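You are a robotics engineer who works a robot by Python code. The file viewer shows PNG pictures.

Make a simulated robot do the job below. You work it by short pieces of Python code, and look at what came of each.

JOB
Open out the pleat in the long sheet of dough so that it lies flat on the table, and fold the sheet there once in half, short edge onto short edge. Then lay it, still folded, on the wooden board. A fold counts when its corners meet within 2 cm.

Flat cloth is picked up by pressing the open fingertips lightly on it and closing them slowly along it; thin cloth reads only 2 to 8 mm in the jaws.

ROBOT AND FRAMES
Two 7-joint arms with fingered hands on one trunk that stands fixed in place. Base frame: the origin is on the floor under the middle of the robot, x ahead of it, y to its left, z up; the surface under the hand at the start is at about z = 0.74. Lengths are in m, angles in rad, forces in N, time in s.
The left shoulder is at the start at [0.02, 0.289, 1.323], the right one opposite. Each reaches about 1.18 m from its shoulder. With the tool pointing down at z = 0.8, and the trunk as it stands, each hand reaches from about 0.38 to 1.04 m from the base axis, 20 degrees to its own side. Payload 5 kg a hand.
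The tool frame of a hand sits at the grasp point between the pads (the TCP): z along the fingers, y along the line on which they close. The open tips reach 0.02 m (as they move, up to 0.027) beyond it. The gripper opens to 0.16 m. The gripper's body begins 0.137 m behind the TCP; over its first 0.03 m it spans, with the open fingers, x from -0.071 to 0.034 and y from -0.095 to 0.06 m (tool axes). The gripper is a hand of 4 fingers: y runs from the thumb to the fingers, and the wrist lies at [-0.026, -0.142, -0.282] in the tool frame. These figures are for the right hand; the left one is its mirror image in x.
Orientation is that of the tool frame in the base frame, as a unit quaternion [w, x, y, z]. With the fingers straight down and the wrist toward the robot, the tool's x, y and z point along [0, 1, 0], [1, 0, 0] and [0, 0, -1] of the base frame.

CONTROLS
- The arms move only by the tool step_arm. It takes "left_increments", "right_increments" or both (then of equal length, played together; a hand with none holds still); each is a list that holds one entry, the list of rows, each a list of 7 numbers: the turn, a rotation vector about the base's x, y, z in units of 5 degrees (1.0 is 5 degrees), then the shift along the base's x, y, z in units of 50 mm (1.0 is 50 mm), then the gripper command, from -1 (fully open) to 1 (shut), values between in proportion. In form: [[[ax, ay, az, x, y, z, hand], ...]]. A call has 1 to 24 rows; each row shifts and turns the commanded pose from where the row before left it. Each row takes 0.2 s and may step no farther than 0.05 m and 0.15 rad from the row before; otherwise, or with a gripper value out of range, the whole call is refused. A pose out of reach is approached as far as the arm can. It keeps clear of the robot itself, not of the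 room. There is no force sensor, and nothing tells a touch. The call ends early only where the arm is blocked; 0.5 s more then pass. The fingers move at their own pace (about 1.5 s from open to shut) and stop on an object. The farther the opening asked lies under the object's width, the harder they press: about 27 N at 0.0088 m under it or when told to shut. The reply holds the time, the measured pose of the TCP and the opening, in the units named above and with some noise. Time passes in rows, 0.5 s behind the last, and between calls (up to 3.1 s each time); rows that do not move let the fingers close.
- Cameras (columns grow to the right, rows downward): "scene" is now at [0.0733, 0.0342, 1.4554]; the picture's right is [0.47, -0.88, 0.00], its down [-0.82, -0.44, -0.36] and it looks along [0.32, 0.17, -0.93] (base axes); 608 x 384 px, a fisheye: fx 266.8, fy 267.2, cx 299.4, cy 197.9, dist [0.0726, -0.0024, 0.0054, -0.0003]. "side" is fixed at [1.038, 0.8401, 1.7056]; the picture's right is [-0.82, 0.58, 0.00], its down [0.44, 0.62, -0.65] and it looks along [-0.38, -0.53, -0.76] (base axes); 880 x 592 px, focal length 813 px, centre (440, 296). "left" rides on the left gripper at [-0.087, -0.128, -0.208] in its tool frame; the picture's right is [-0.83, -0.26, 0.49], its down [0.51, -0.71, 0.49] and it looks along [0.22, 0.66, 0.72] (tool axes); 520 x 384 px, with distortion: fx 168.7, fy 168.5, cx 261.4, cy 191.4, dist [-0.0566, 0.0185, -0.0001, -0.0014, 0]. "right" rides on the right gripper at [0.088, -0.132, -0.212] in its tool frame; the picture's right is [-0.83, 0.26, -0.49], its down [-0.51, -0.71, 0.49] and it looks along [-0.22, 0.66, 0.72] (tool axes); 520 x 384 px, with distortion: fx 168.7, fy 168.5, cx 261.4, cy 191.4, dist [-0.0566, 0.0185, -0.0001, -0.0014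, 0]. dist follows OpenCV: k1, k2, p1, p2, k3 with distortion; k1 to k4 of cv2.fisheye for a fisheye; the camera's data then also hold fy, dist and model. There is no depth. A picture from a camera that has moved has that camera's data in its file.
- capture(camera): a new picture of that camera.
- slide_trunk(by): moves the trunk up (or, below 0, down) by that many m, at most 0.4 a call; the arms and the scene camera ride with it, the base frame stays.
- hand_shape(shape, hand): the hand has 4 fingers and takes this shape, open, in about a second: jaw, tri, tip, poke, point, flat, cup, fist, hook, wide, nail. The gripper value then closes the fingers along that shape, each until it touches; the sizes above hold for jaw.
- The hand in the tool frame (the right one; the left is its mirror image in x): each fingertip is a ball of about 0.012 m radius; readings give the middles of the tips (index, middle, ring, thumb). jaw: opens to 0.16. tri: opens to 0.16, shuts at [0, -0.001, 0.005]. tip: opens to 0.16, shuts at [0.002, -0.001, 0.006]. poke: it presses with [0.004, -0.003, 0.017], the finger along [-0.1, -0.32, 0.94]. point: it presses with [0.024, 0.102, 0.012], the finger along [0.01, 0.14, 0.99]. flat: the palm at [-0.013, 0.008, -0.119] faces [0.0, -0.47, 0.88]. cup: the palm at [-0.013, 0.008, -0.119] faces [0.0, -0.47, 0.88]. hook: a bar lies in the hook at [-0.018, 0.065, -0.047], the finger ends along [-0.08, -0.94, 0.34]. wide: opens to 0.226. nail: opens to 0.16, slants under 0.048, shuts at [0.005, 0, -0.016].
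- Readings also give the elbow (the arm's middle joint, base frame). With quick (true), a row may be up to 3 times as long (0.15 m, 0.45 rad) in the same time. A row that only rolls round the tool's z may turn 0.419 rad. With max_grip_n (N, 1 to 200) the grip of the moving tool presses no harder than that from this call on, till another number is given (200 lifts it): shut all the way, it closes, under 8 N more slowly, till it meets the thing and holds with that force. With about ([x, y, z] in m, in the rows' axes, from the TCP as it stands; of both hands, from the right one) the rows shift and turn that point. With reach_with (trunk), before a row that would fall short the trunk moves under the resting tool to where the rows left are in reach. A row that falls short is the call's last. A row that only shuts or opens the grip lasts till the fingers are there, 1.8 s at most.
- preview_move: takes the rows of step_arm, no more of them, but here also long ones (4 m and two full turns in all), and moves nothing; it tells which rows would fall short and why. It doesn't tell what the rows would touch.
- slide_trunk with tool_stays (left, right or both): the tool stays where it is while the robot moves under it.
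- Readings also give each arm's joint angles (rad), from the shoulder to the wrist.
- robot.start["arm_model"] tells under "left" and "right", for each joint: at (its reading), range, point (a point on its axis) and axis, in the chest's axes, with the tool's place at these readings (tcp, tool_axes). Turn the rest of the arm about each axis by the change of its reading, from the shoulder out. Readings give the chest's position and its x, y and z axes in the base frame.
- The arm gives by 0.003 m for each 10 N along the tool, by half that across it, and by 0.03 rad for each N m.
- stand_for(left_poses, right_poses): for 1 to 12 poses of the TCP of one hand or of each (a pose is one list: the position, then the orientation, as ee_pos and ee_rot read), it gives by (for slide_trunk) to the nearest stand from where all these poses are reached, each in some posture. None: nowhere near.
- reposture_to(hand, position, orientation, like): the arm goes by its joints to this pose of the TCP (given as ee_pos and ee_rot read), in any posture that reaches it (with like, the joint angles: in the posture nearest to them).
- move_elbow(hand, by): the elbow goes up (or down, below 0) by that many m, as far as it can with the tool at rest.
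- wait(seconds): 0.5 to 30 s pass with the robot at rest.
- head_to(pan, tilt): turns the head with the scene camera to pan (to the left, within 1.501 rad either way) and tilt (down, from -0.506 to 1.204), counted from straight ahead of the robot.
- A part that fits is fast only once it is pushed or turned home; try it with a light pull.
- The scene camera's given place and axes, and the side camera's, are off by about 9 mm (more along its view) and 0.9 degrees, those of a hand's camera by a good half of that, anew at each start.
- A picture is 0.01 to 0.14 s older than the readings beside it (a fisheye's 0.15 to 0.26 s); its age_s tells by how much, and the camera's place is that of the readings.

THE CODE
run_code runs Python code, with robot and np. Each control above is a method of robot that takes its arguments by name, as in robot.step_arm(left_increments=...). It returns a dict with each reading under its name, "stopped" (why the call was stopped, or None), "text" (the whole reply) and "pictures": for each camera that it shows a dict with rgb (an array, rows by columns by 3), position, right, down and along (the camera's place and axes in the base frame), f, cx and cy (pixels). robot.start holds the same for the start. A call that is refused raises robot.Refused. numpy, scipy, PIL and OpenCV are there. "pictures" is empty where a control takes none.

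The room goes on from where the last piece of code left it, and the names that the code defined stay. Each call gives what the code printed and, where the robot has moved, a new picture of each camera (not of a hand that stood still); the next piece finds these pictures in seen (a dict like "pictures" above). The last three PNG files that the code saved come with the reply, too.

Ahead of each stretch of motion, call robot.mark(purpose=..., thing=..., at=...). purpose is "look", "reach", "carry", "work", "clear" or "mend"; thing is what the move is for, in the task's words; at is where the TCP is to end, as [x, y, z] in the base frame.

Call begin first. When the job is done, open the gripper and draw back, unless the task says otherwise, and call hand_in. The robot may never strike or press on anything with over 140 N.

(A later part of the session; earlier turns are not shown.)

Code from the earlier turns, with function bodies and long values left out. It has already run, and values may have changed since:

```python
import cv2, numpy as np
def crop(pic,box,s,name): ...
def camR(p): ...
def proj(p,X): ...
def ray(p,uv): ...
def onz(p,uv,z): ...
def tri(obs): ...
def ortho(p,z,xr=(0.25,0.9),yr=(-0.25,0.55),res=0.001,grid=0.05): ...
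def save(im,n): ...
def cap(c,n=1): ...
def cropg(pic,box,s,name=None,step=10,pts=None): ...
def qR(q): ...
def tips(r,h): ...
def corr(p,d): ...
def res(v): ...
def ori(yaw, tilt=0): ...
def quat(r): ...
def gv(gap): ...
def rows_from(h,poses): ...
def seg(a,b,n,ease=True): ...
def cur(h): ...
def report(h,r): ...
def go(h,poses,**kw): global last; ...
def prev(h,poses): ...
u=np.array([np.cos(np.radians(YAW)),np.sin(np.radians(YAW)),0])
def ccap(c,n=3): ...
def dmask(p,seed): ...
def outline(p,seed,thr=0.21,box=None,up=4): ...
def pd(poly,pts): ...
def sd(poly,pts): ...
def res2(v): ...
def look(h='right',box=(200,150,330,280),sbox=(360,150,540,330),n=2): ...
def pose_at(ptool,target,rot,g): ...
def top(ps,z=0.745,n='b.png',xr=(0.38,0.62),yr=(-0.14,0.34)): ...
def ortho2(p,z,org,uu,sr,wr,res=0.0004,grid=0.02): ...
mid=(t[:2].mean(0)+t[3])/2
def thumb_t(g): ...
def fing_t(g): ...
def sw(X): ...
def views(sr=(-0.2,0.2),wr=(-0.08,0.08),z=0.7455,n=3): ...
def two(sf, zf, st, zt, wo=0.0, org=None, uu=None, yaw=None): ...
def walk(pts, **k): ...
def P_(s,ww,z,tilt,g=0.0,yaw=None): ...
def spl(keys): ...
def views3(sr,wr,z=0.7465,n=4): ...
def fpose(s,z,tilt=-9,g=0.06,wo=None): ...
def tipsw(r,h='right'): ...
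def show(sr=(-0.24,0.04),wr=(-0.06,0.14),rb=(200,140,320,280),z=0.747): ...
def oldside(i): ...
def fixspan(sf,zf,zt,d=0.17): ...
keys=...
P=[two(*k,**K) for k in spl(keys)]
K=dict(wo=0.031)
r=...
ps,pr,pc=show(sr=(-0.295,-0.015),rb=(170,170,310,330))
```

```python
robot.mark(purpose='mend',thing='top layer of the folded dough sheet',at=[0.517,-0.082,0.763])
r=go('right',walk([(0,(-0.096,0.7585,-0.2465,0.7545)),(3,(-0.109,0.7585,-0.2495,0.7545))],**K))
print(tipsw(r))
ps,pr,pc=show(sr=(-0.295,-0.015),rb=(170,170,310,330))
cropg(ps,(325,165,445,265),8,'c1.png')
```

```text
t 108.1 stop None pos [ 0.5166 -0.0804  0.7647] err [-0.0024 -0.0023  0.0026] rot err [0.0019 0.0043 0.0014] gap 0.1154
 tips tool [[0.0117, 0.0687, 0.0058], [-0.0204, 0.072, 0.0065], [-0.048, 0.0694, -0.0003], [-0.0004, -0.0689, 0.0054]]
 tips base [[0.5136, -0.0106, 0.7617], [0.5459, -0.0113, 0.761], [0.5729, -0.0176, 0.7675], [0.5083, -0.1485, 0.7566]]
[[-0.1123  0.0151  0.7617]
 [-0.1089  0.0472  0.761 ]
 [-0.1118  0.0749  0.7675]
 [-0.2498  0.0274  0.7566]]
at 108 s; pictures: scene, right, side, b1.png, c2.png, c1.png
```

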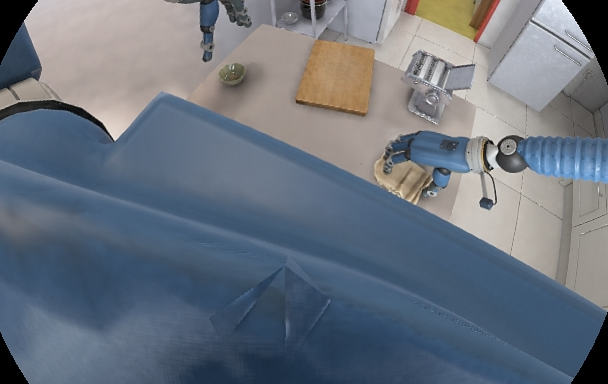

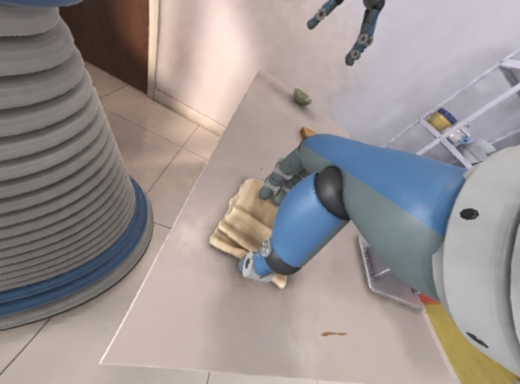

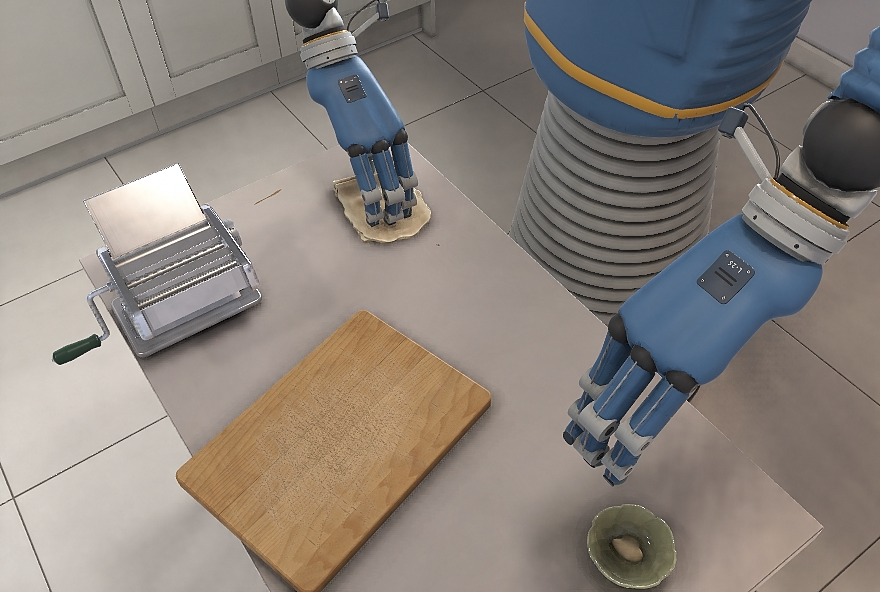

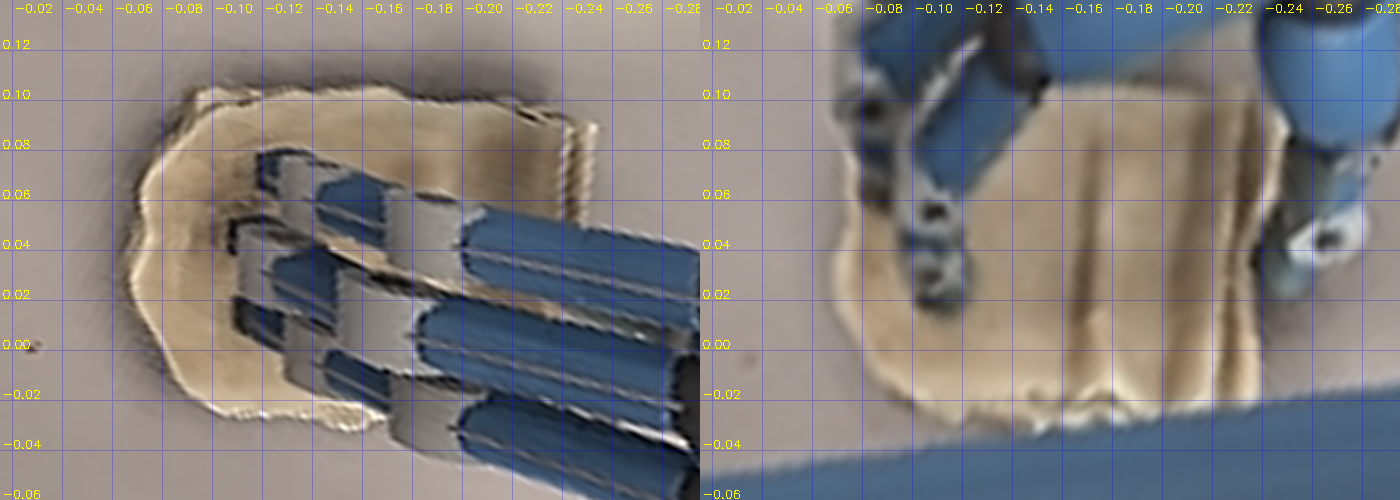

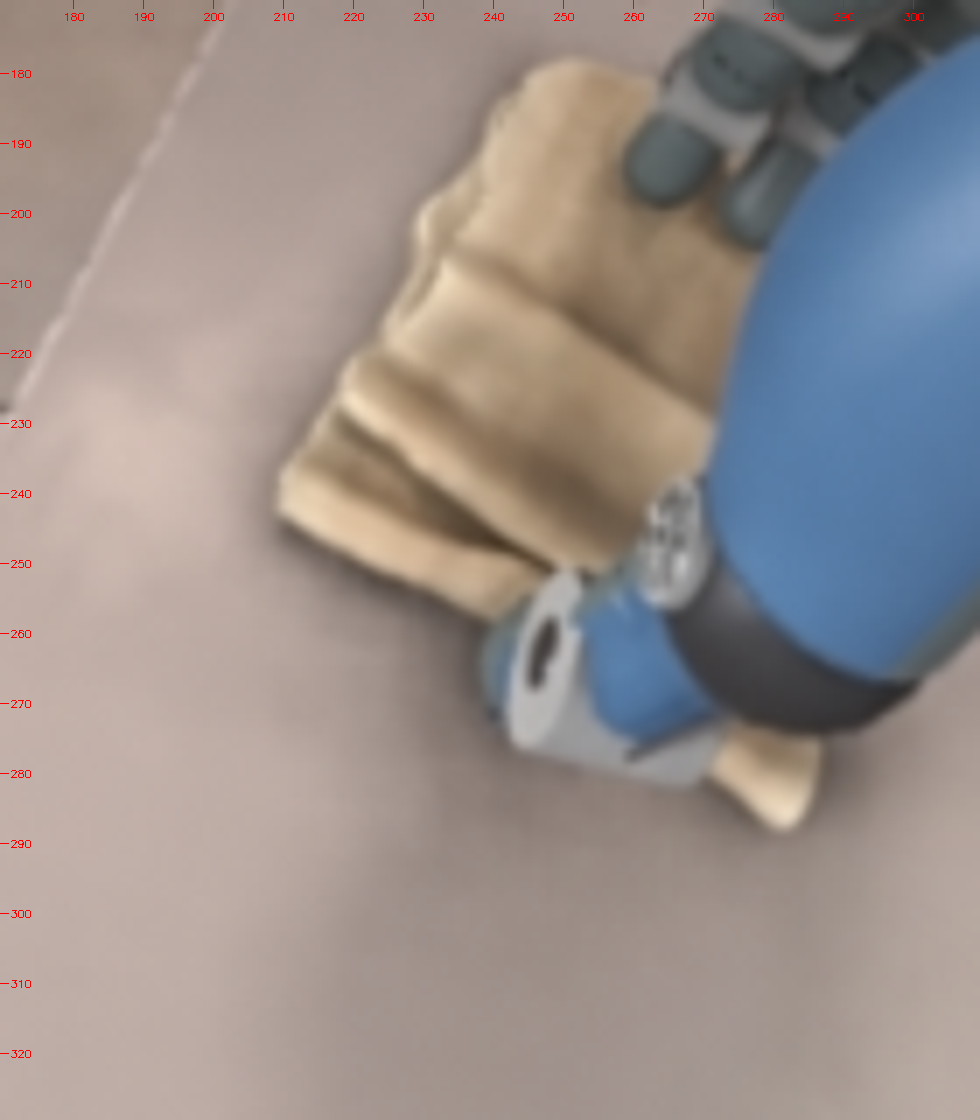

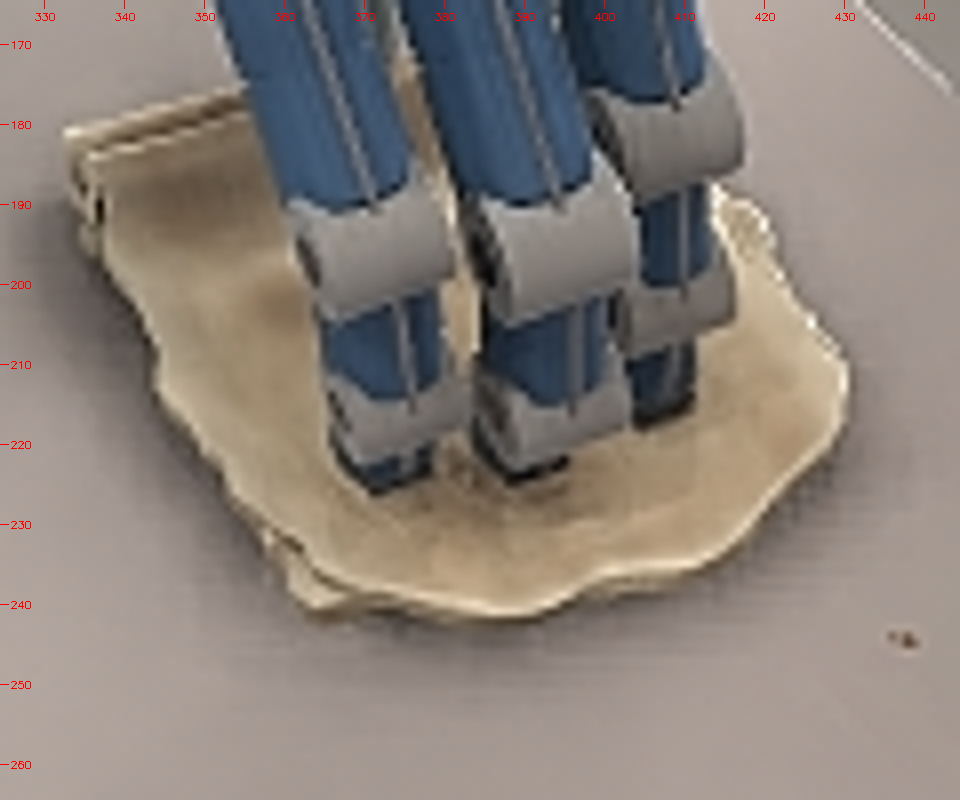

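```python
kw=dict(sr=(-0.20,0.20),wr=(-0.085,0.085),res=0.0003,grid=0.02)
A=ortho2(oldside(0),0.745,mid,u,**kw); B=ortho2(oldside(80),0.745,mid,u,**kw)
save(np.vstack([A,B]),'a.png')
ps=ccap('side',8); pr=ccap('right',8); pc=ccap('scene',8)
kw=dict(sr=(-0.27,-0.05),wr=(-0.05,0.12),res=0.0003,grid=0.02)
save(np.hstack([ortho2(p,0.7455,mid,u,**kw) for p in (ps,pr)]),'b.png')
```

```text
at 108 s; pictures: a.png, b.png
```

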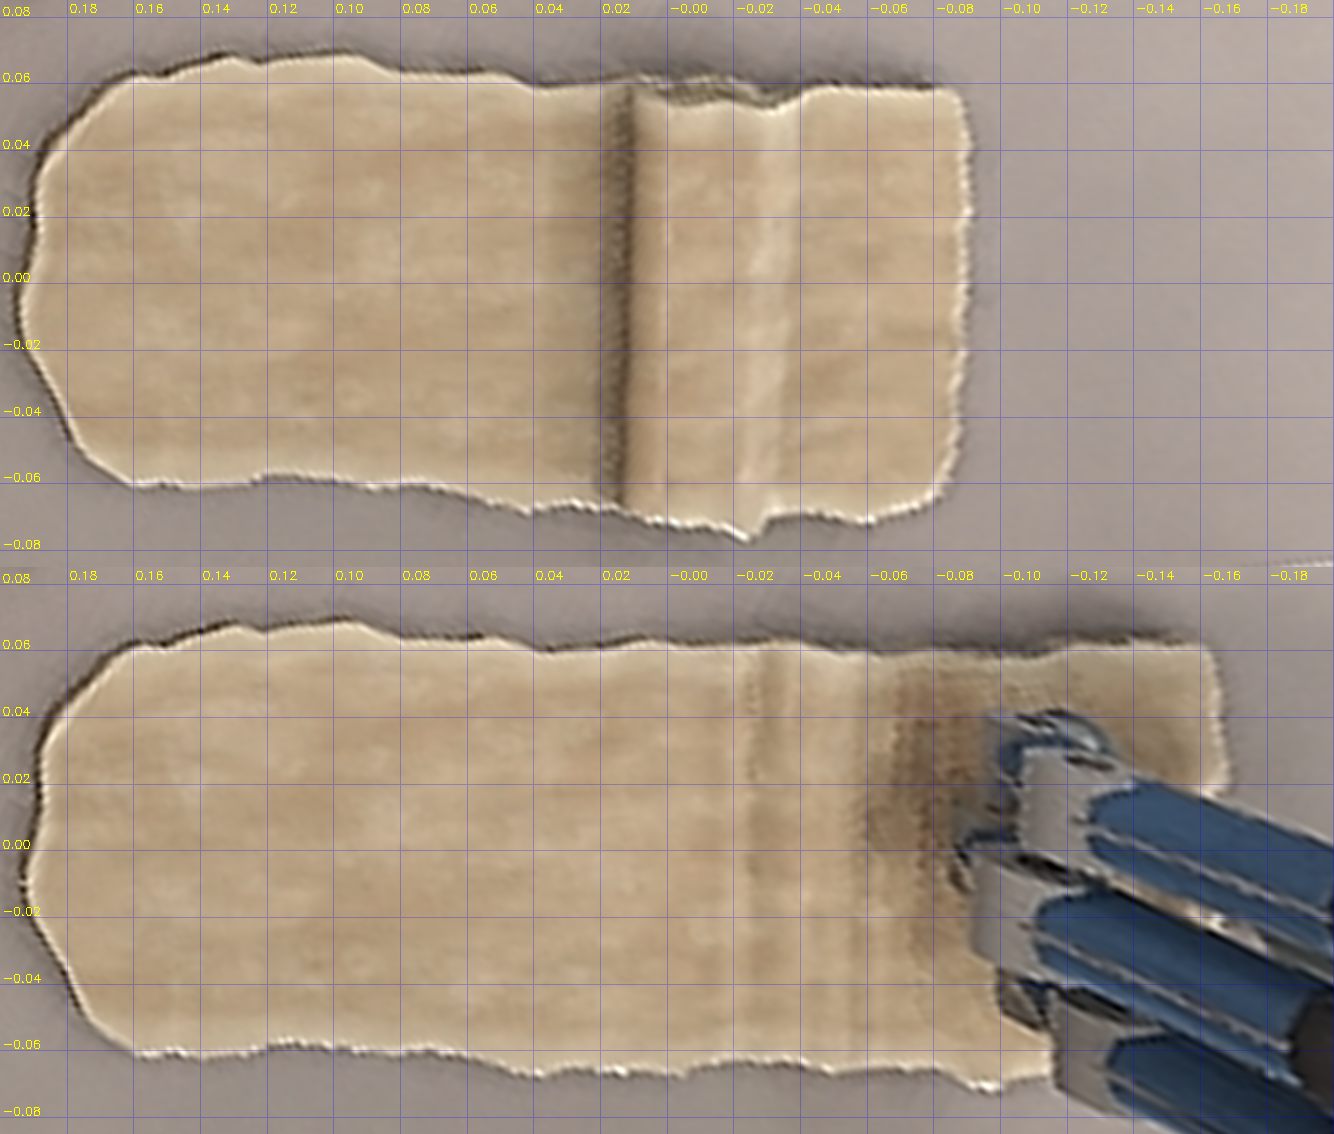

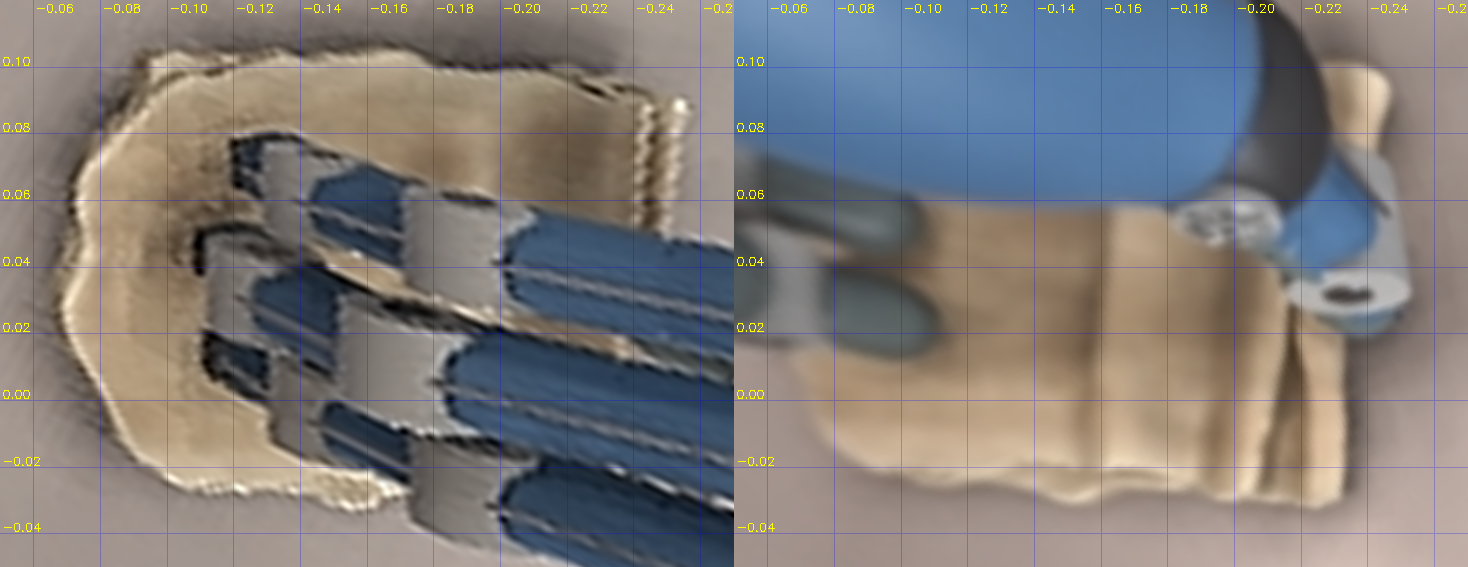

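```python
robot.mark(purpose='mend',thing='top layer of the folded dough sheet',at=[0.505,-0.175,0.768])
K=dict(wo=0.031)
keys=[(0,-0.109,0.7585,-0.2495,0.7545),(2,-0.110,0.7630,-0.256,0.764),(4,-0.135,0.7625,-0.275,0.768),(8,-0.190,0.7620,-0.310,0.768),(12,-0.218,0.7620,-0.330,0.768)]
r=go('right',[two(*k,**K) for k in spl(keys)])
print(tipsw(r))
ps,pr,pc=show(sr=(-0.295,-0.015),rb=(190,130,330,270))
cropg(ps,(325,165,445,265),8,'c1.png')
```

```text
t 111.5 stop None pos [ 0.5062 -0.1732  0.772 ] err [-0.0008 -0.0015  0.0014] rot err [ 0.0053  0.005  -0.0028] gap 0.0854
 tips tool [[0.0095, 0.0544, 0.0061], [-0.019, 0.0563, 0.0065], [-0.0482, 0.0568, 0.0002], [-0.0003, -0.0569, 0.0043]]
 tips base [[0.5038, -0.1183, 0.764], [0.5323, -0.1201, 0.7633], [0.5613, -0.1232, 0.7695], [0.4991, -0.2298, 0.7698]]
[[-0.2204  0.019   0.764 ]
 [-0.2186  0.0475  0.7633]
 [-0.2179  0.0768  0.7695]
 [-0.3315  0.0285  0.7698]]
at 111 s; pictures: scene, right, side, b1.png, c2.png, c1.png
```

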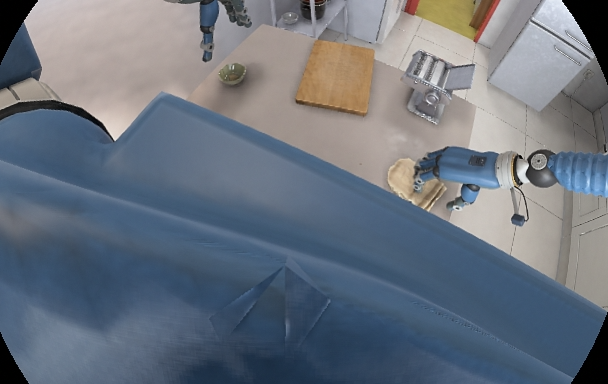

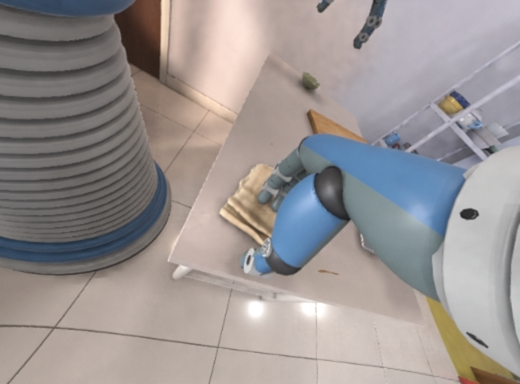

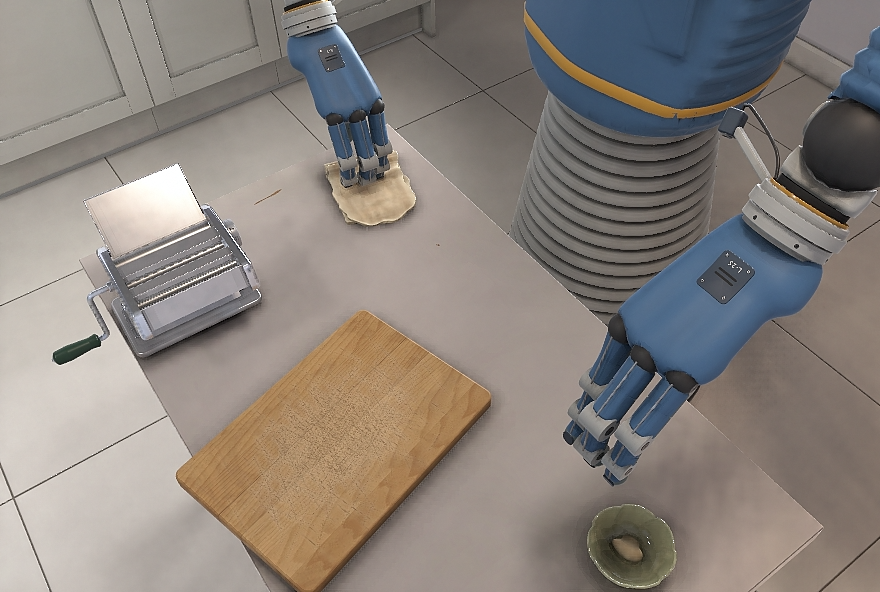

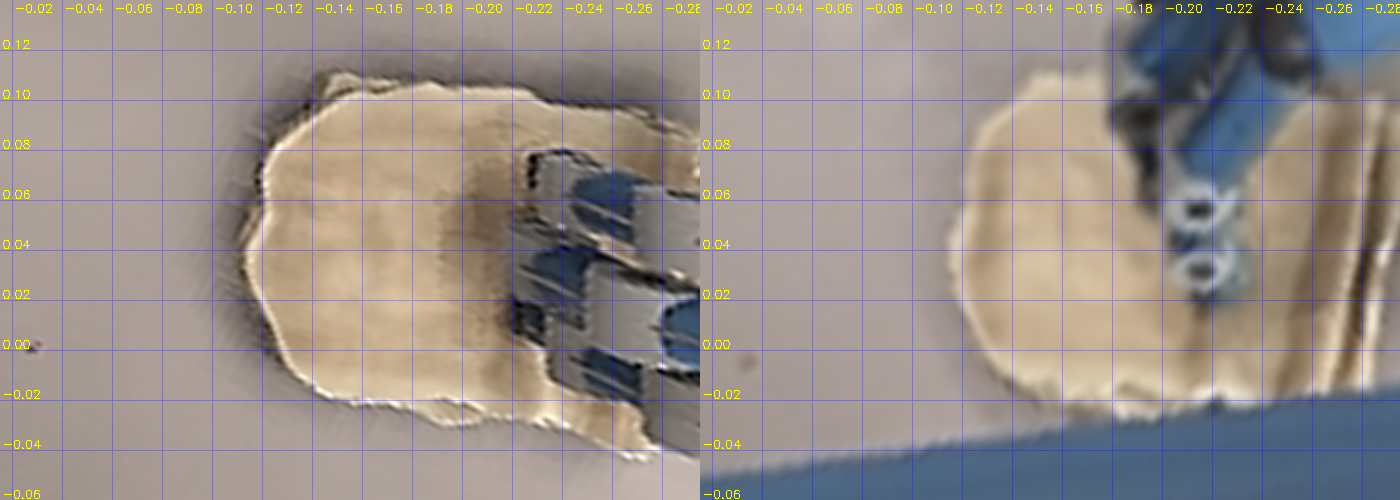

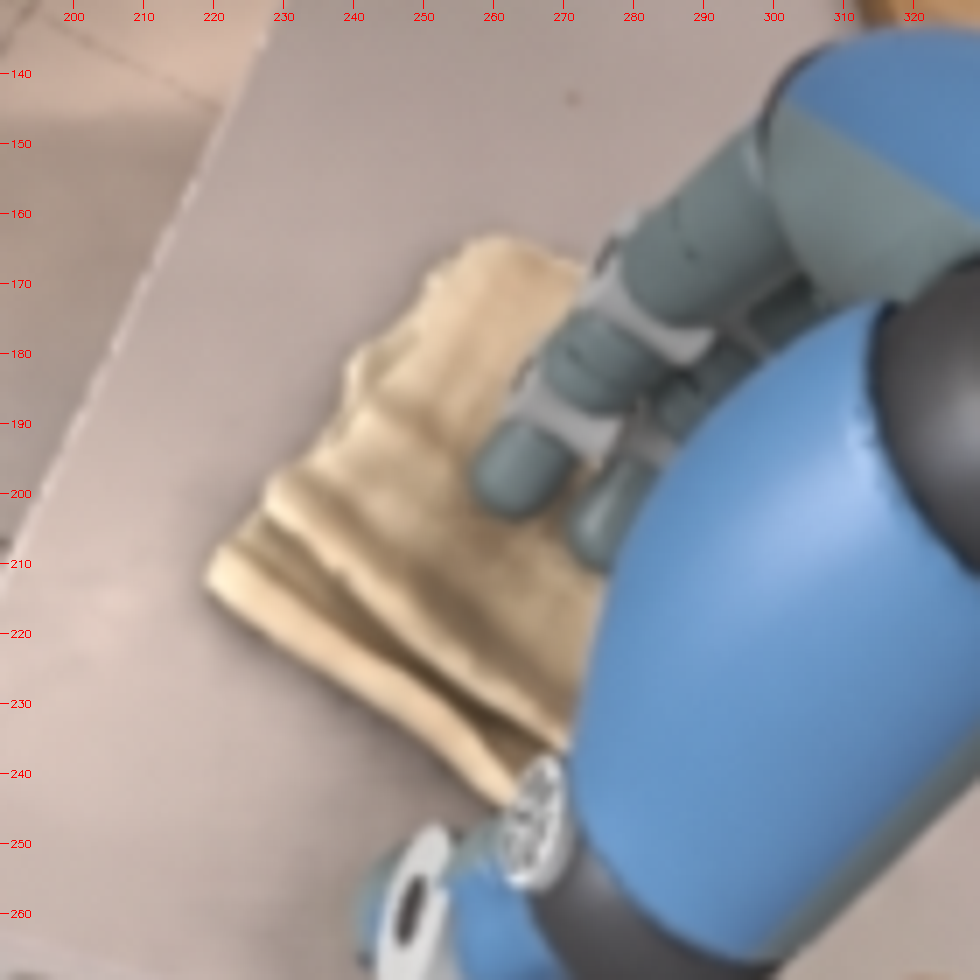

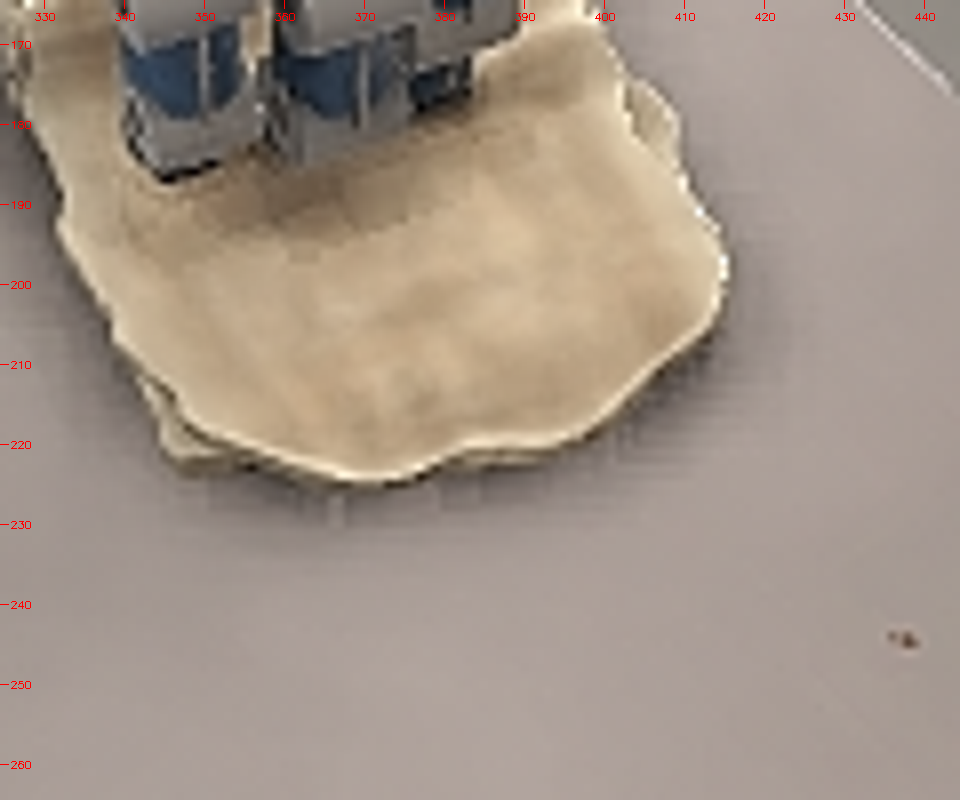

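```python
ps,pr,pc=views3((-0.33,-0.09),(-0.05,0.13),0.747,n=6)
```

```text
at 111 s; pictures: b.png
```

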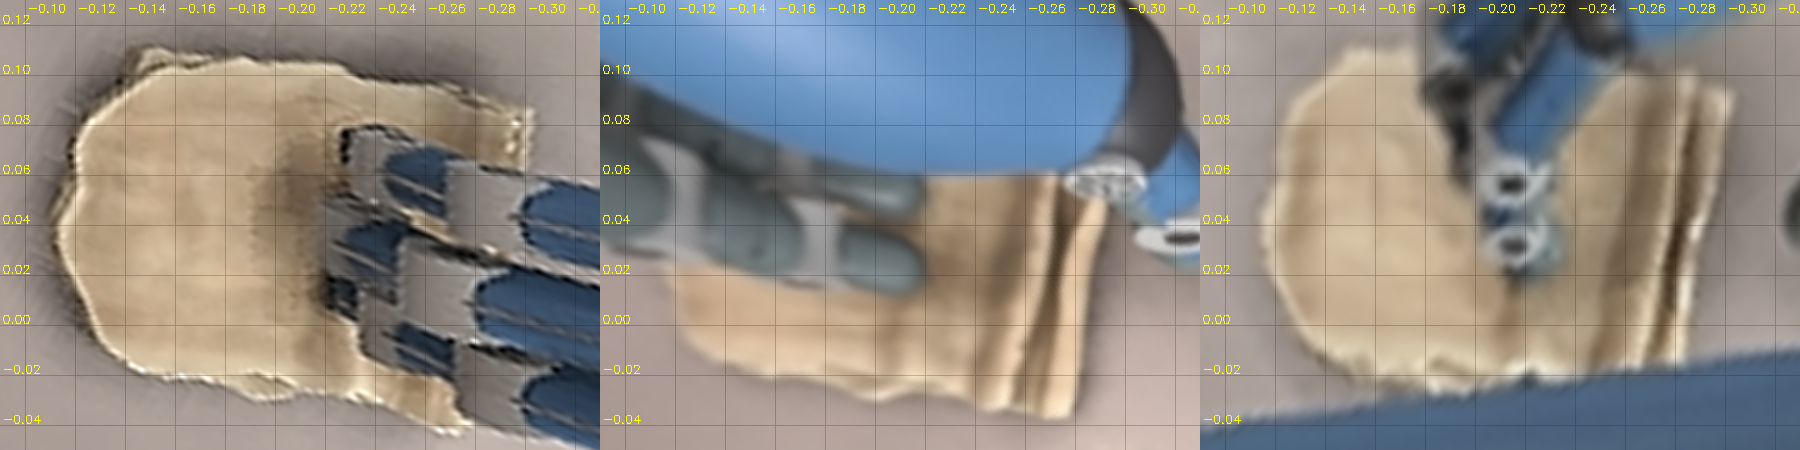

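```python
robot.mark(purpose='mend',thing='top layer of the folded dough sheet',at=[0.508,-0.163,0.764])
keys=[(0,-0.218,0.7620,-0.330,0.768),(2,-0.218,0.7620,-0.311,0.758),(4,-0.218,0.7615,-0.2965,0.7550),(5,-0.220,0.7610,-0.2960,0.7550),(9,-0.234,0.7605,-0.2960,0.7550)]
r=go('right',[two(*k,**K) for k in spl(keys)])
print(tipsw(r))
ps,pr,pc=views3((-0.33,-0.09),(-0.05,0.13),0.747,n=6)
cropg(pr,(200,140,320,270),7,'c2.png'); cropg(ps,(310,140,430,240),8,'c1.png')
```

```text
t 113.9 stop None pos [ 0.508  -0.1653  0.7673] err [-0.     -0.0017  0.0039] rot err [ 0.0033 -0.0014  0.005 ] gap 0.0298
 tips tool [[0.0095, 0.0211, 0.0046], [-0.0193, 0.0248, 0.0053], [-0.0481, 0.0229, -0.0001], [0.0009, -0.0181, 0.0011]]
 tips base [[0.5012, -0.1428, 0.7651], [0.5302, -0.1426, 0.7649], [0.5585, -0.1486, 0.7701], [0.5049, -0.1829, 0.7641]]
[[-0.245   0.0196  0.7651]
 [-0.2411  0.0484  0.7649]
 [-0.2435  0.0772  0.7701]
 [-0.2843  0.0284  0.7641]]
at 114 s; pictures: scene, right, side, b.png, c2.png, c1.png
```

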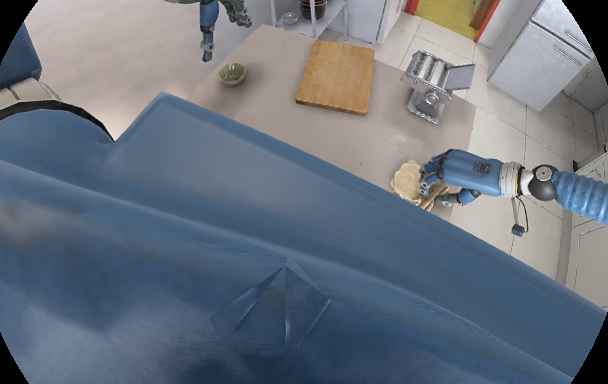

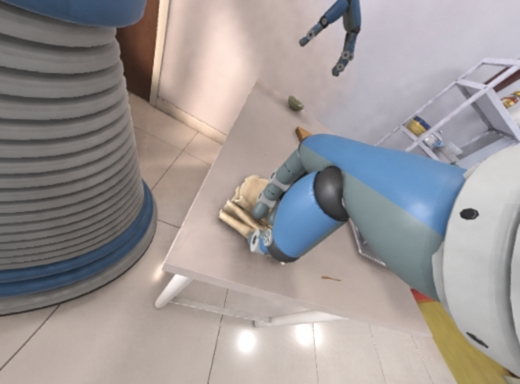

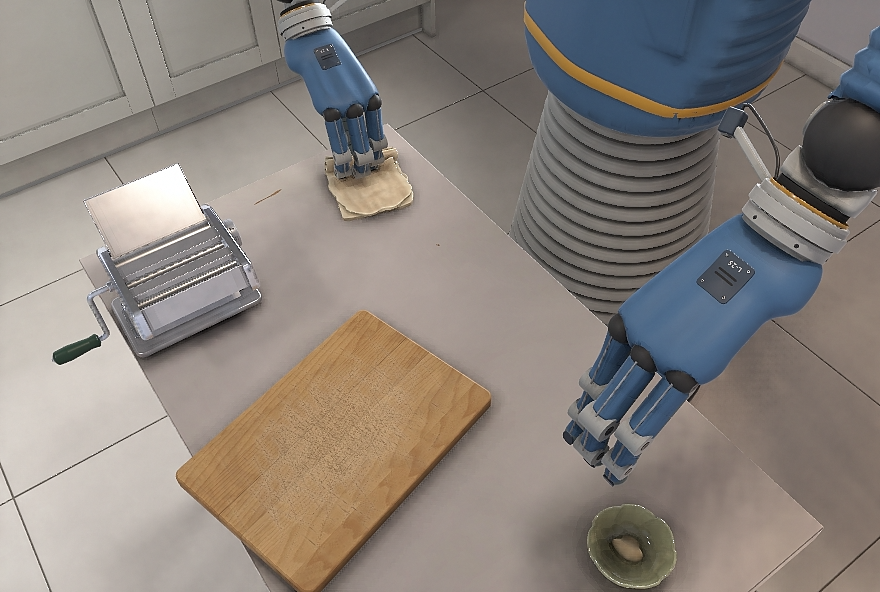

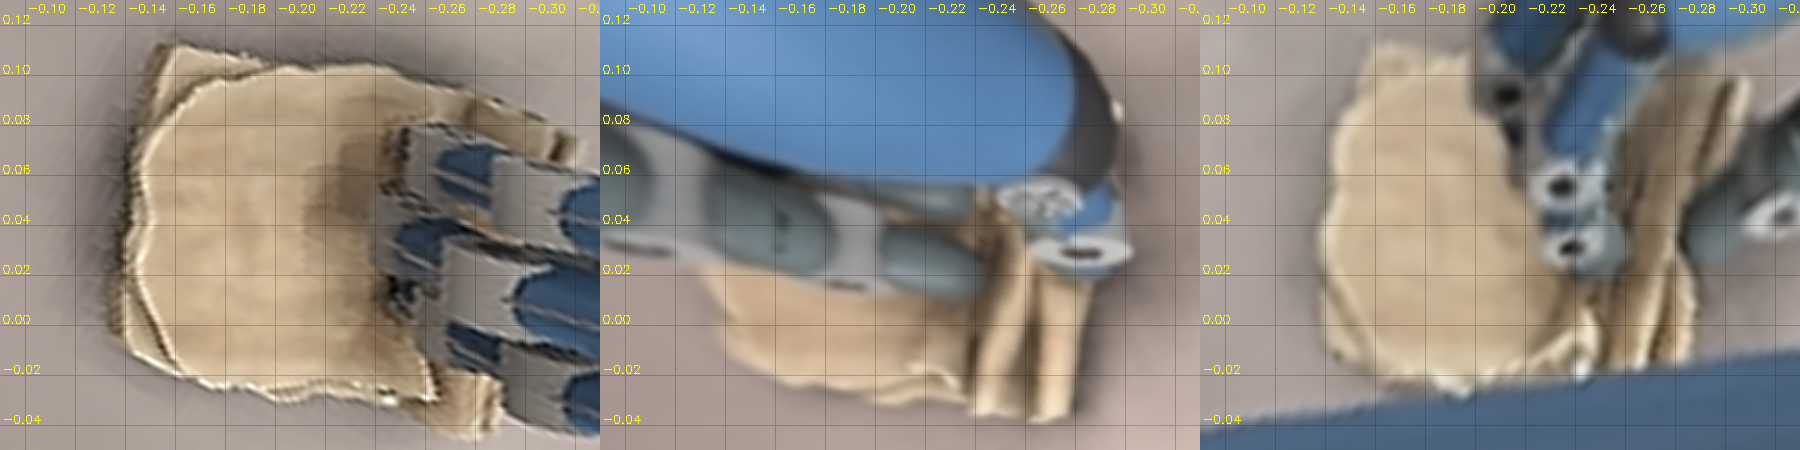

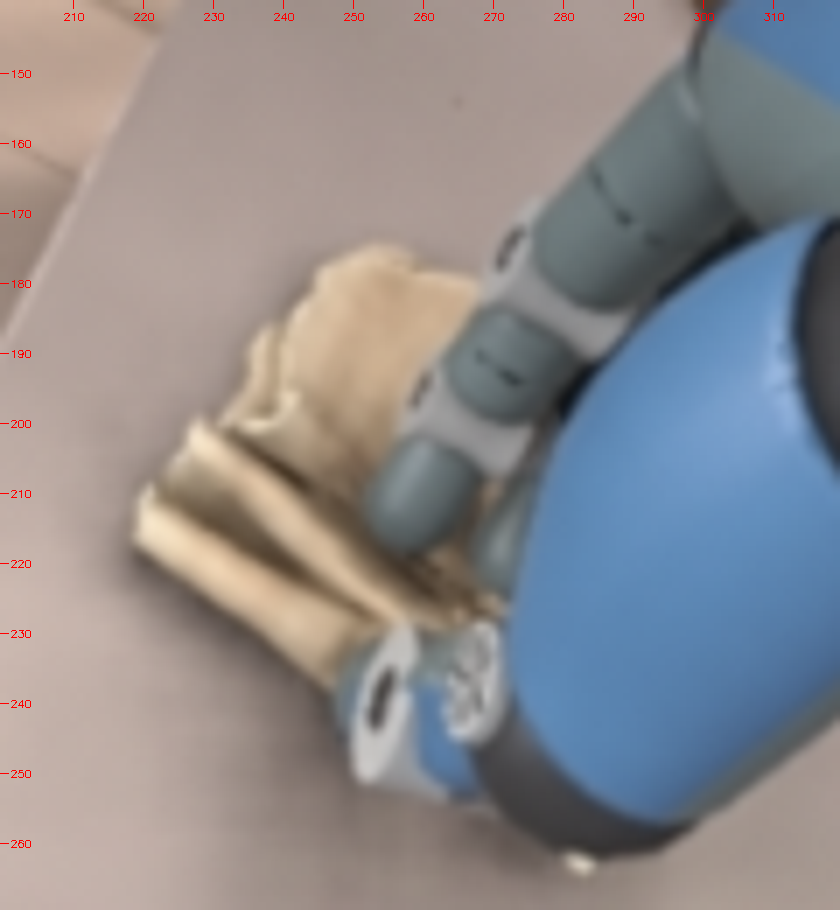

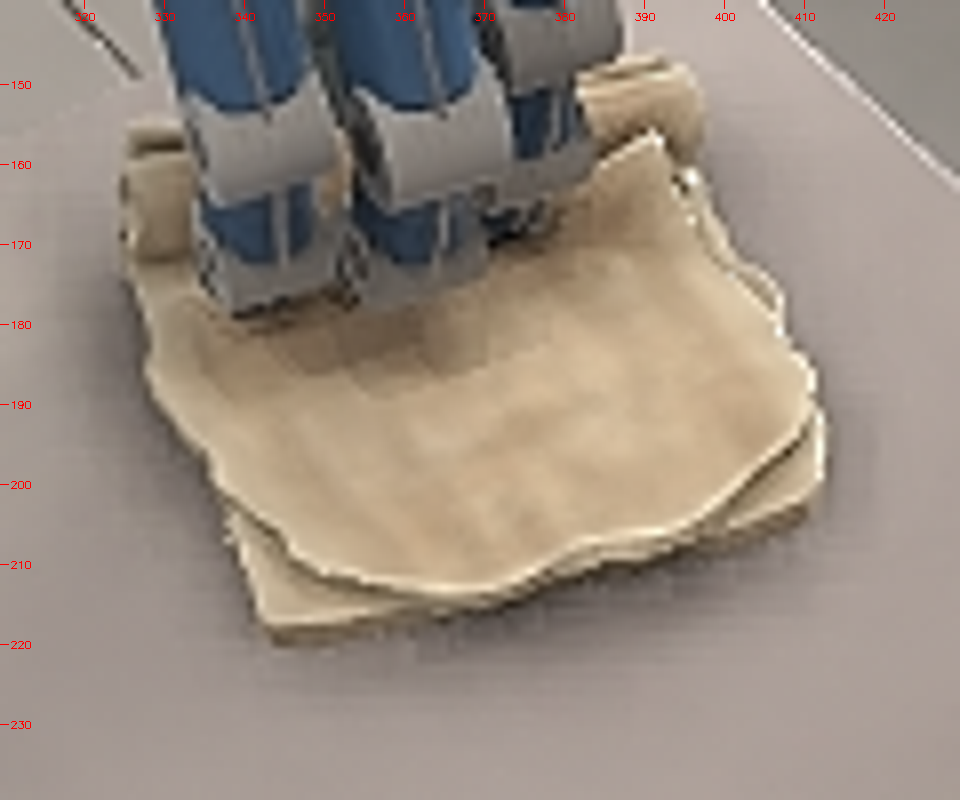

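```python
robot.mark(purpose='mend',thing='top layer of the folded dough sheet',at=[0.508,-0.162,0.764])
r=go('right',walk([(0,(-0.234,0.7605,-0.2960,0.7550)),(2,(-0.230,0.7605,-0.2970,0.7550))],**K))
print(tipsw(r))
ps,pr,pc=views3((-0.33,-0.09),(-0.05,0.13),0.747,n=6)
cropg(pr,(200,140,320,270),7,'c2.png'); cropg(ps,(310,140,430,240),8,'c1.png')
```

```text
t 115.4 stop None pos [ 0.5059 -0.1655  0.7657] err [-0.0023 -0.0034  0.0023] rot err [-0.0003  0.0027 -0.0027] gap 0.0442
 tips tool [[0.0101, 0.0353, 0.0053], [-0.0188, 0.0339, 0.0059], [-0.0488, 0.0343, 0.0003], [-0.0003, -0.0341, 0.0039]]
 tips base [[0.5005, -0.1288, 0.7641], [0.529, -0.1339, 0.7632], [0.5587, -0.138, 0.7688], [0.5018, -0.1988, 0.7583]]
[[-0.2312  0.0171  0.7641]
 [-0.2327  0.046   0.7632]
 [-0.2329  0.076   0.7688]
 [-0.3005  0.0273  0.7583]]
at 115 s; pictures: scene, right, side, b.png, c2.png, c1.png
```

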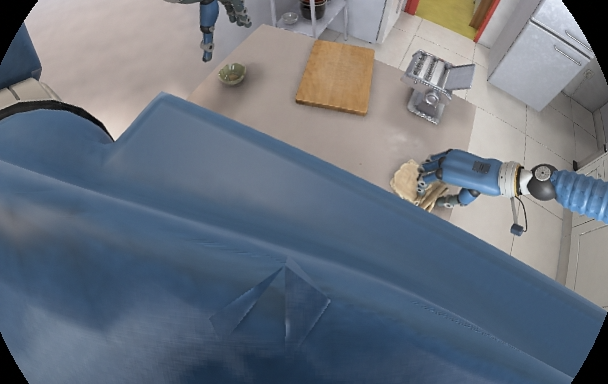

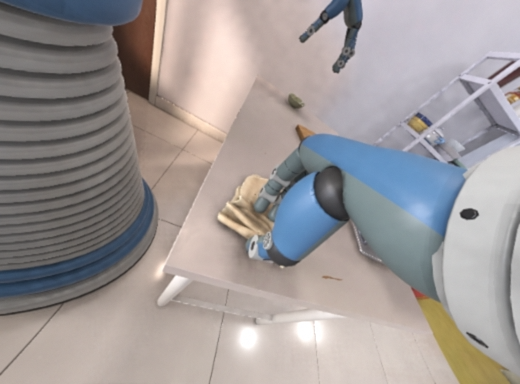

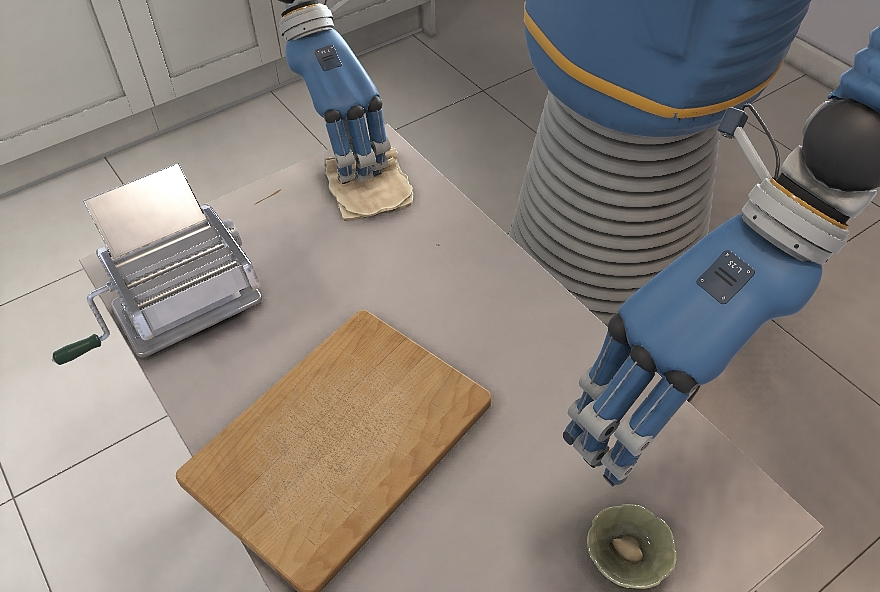

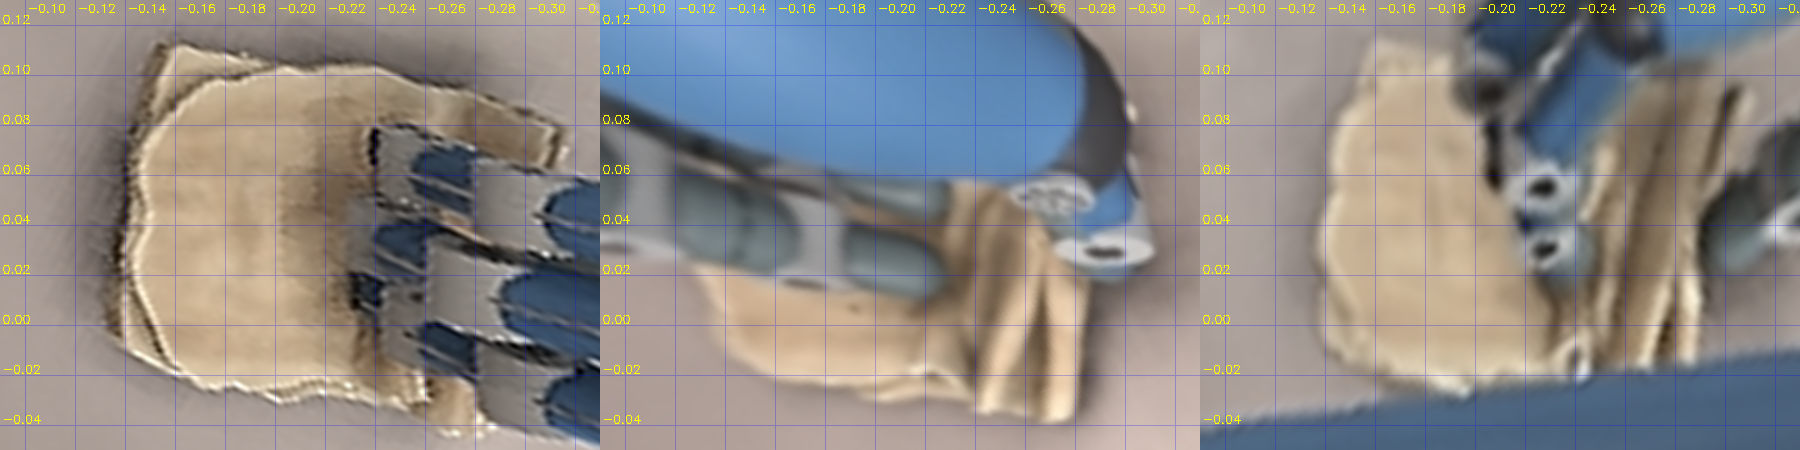

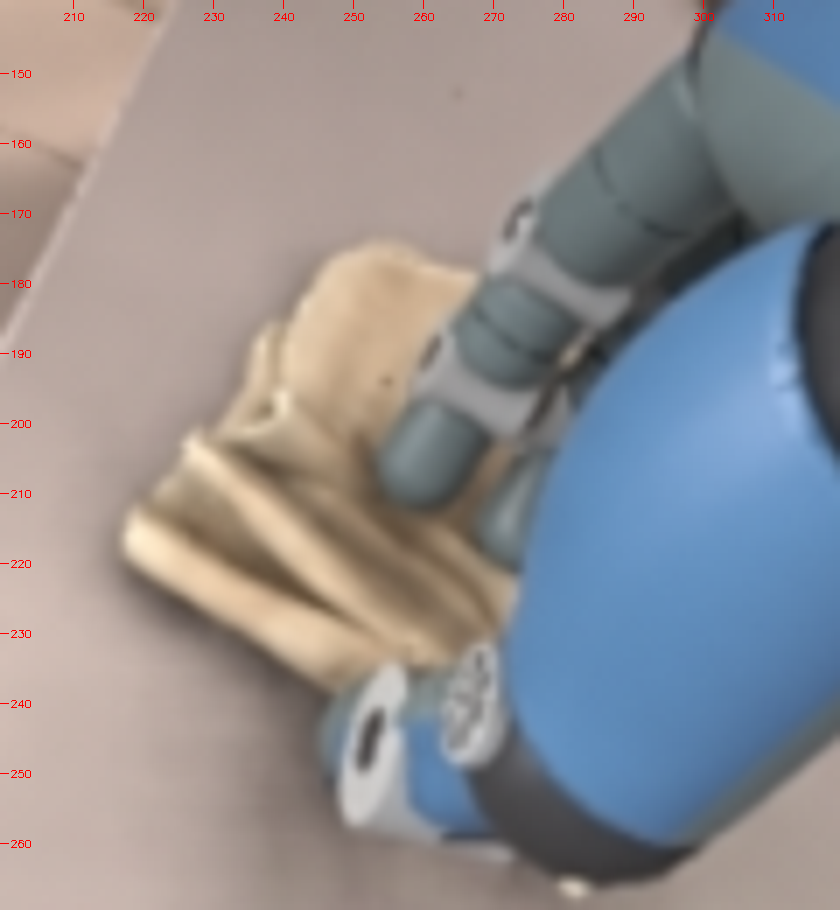

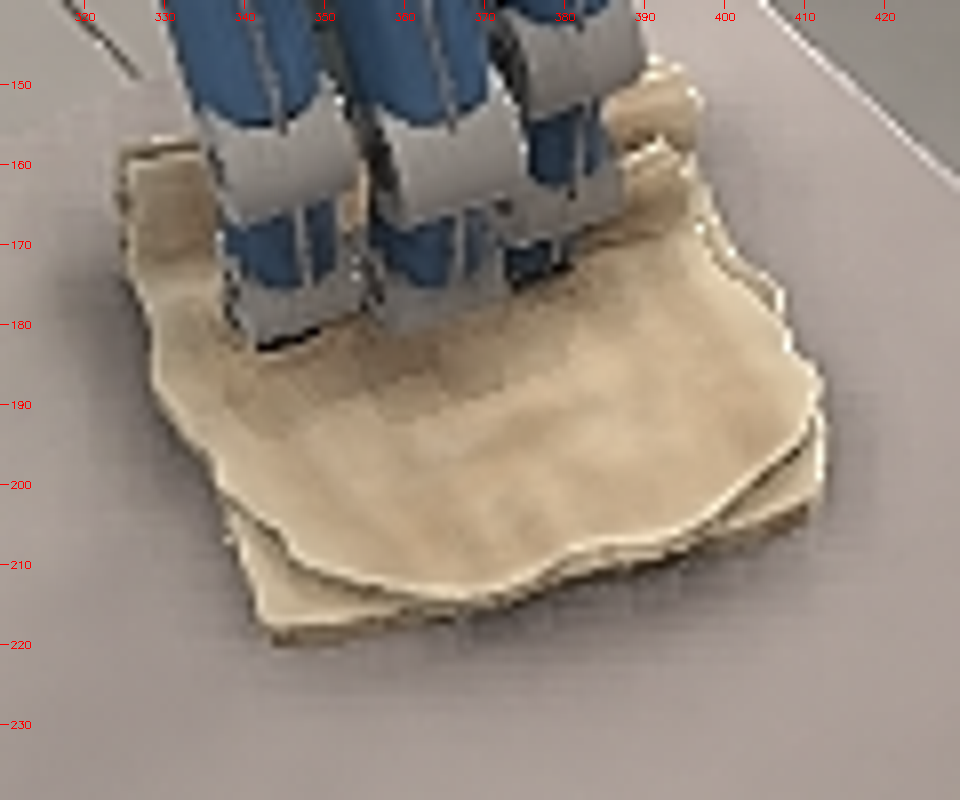

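```python
robot.mark(purpose='mend',thing='fold of the dough sheet',at=[0.510,-0.150,0.766])
K=dict(wo=0.032)
keys=[(0,-0.230,0.7605,-0.2970,0.7550),(2,-0.231,0.7650,-0.298,0.775),(4,-0.218,0.7660,-0.282,0.790),(6,-0.207,0.7600,-0.271,0.788),(7,-0.206,0.7580,-0.272,0.783),(10,-0.206,0.7575,-0.283,0.768),(12,-0.206,0.7575,-0.291,0.7625)]
P=[two(*k,**K) for k in spl(keys)]
print([round(p[2],4) for p in P])
r=go('right',P)
print(tipsw(r))
ps,pr,pc=views3((-0.33,-0.09),(-0.05,0.13),0.747,n=6)
cropg(pr,(190,150,320,290),7,'c2.png'); cropg(ps,(310,140,430,240),8,'c1.png')
```

```text
[np.float64(0.0413), np.float64(0.042), np.float64(0.0426), np.float64(0.0427), np.float64(0.0428), np.float64(0.0442), np.float64(0.0449), np.float64(0.0458), np.float64(0.0485), np.float64(0.052), np.float64(0.0556), np.float64(0.0594)]
t 118.5 stop None pos [ 0.5101 -0.1495  0.7683] err [-0.0011 -0.003   0.0027] rot err [0.0027 0.0073 0.0052] gap 0.0627
 tips tool [[0.0096, 0.0452, 0.0068], [-0.0185, 0.0444, 0.0055], [-0.0481, 0.0406, 0.0008], [-0.0003, -0.0417, 0.0051]]
 tips base [[0.506, -0.1038, 0.7597], [0.5338, -0.1079, 0.7609], [0.5628, -0.1151, 0.7655], [0.5053, -0.1911, 0.7649]]
[[-0.2057  0.0194  0.7597]
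 [-0.2063  0.0475  0.7609]
 [-0.2097  0.0771  0.7655]
 [-0.2924  0.0298  0.7649]]
at 119 s; pictures: scene, right, side, b.png, c2.png, c1.png
```

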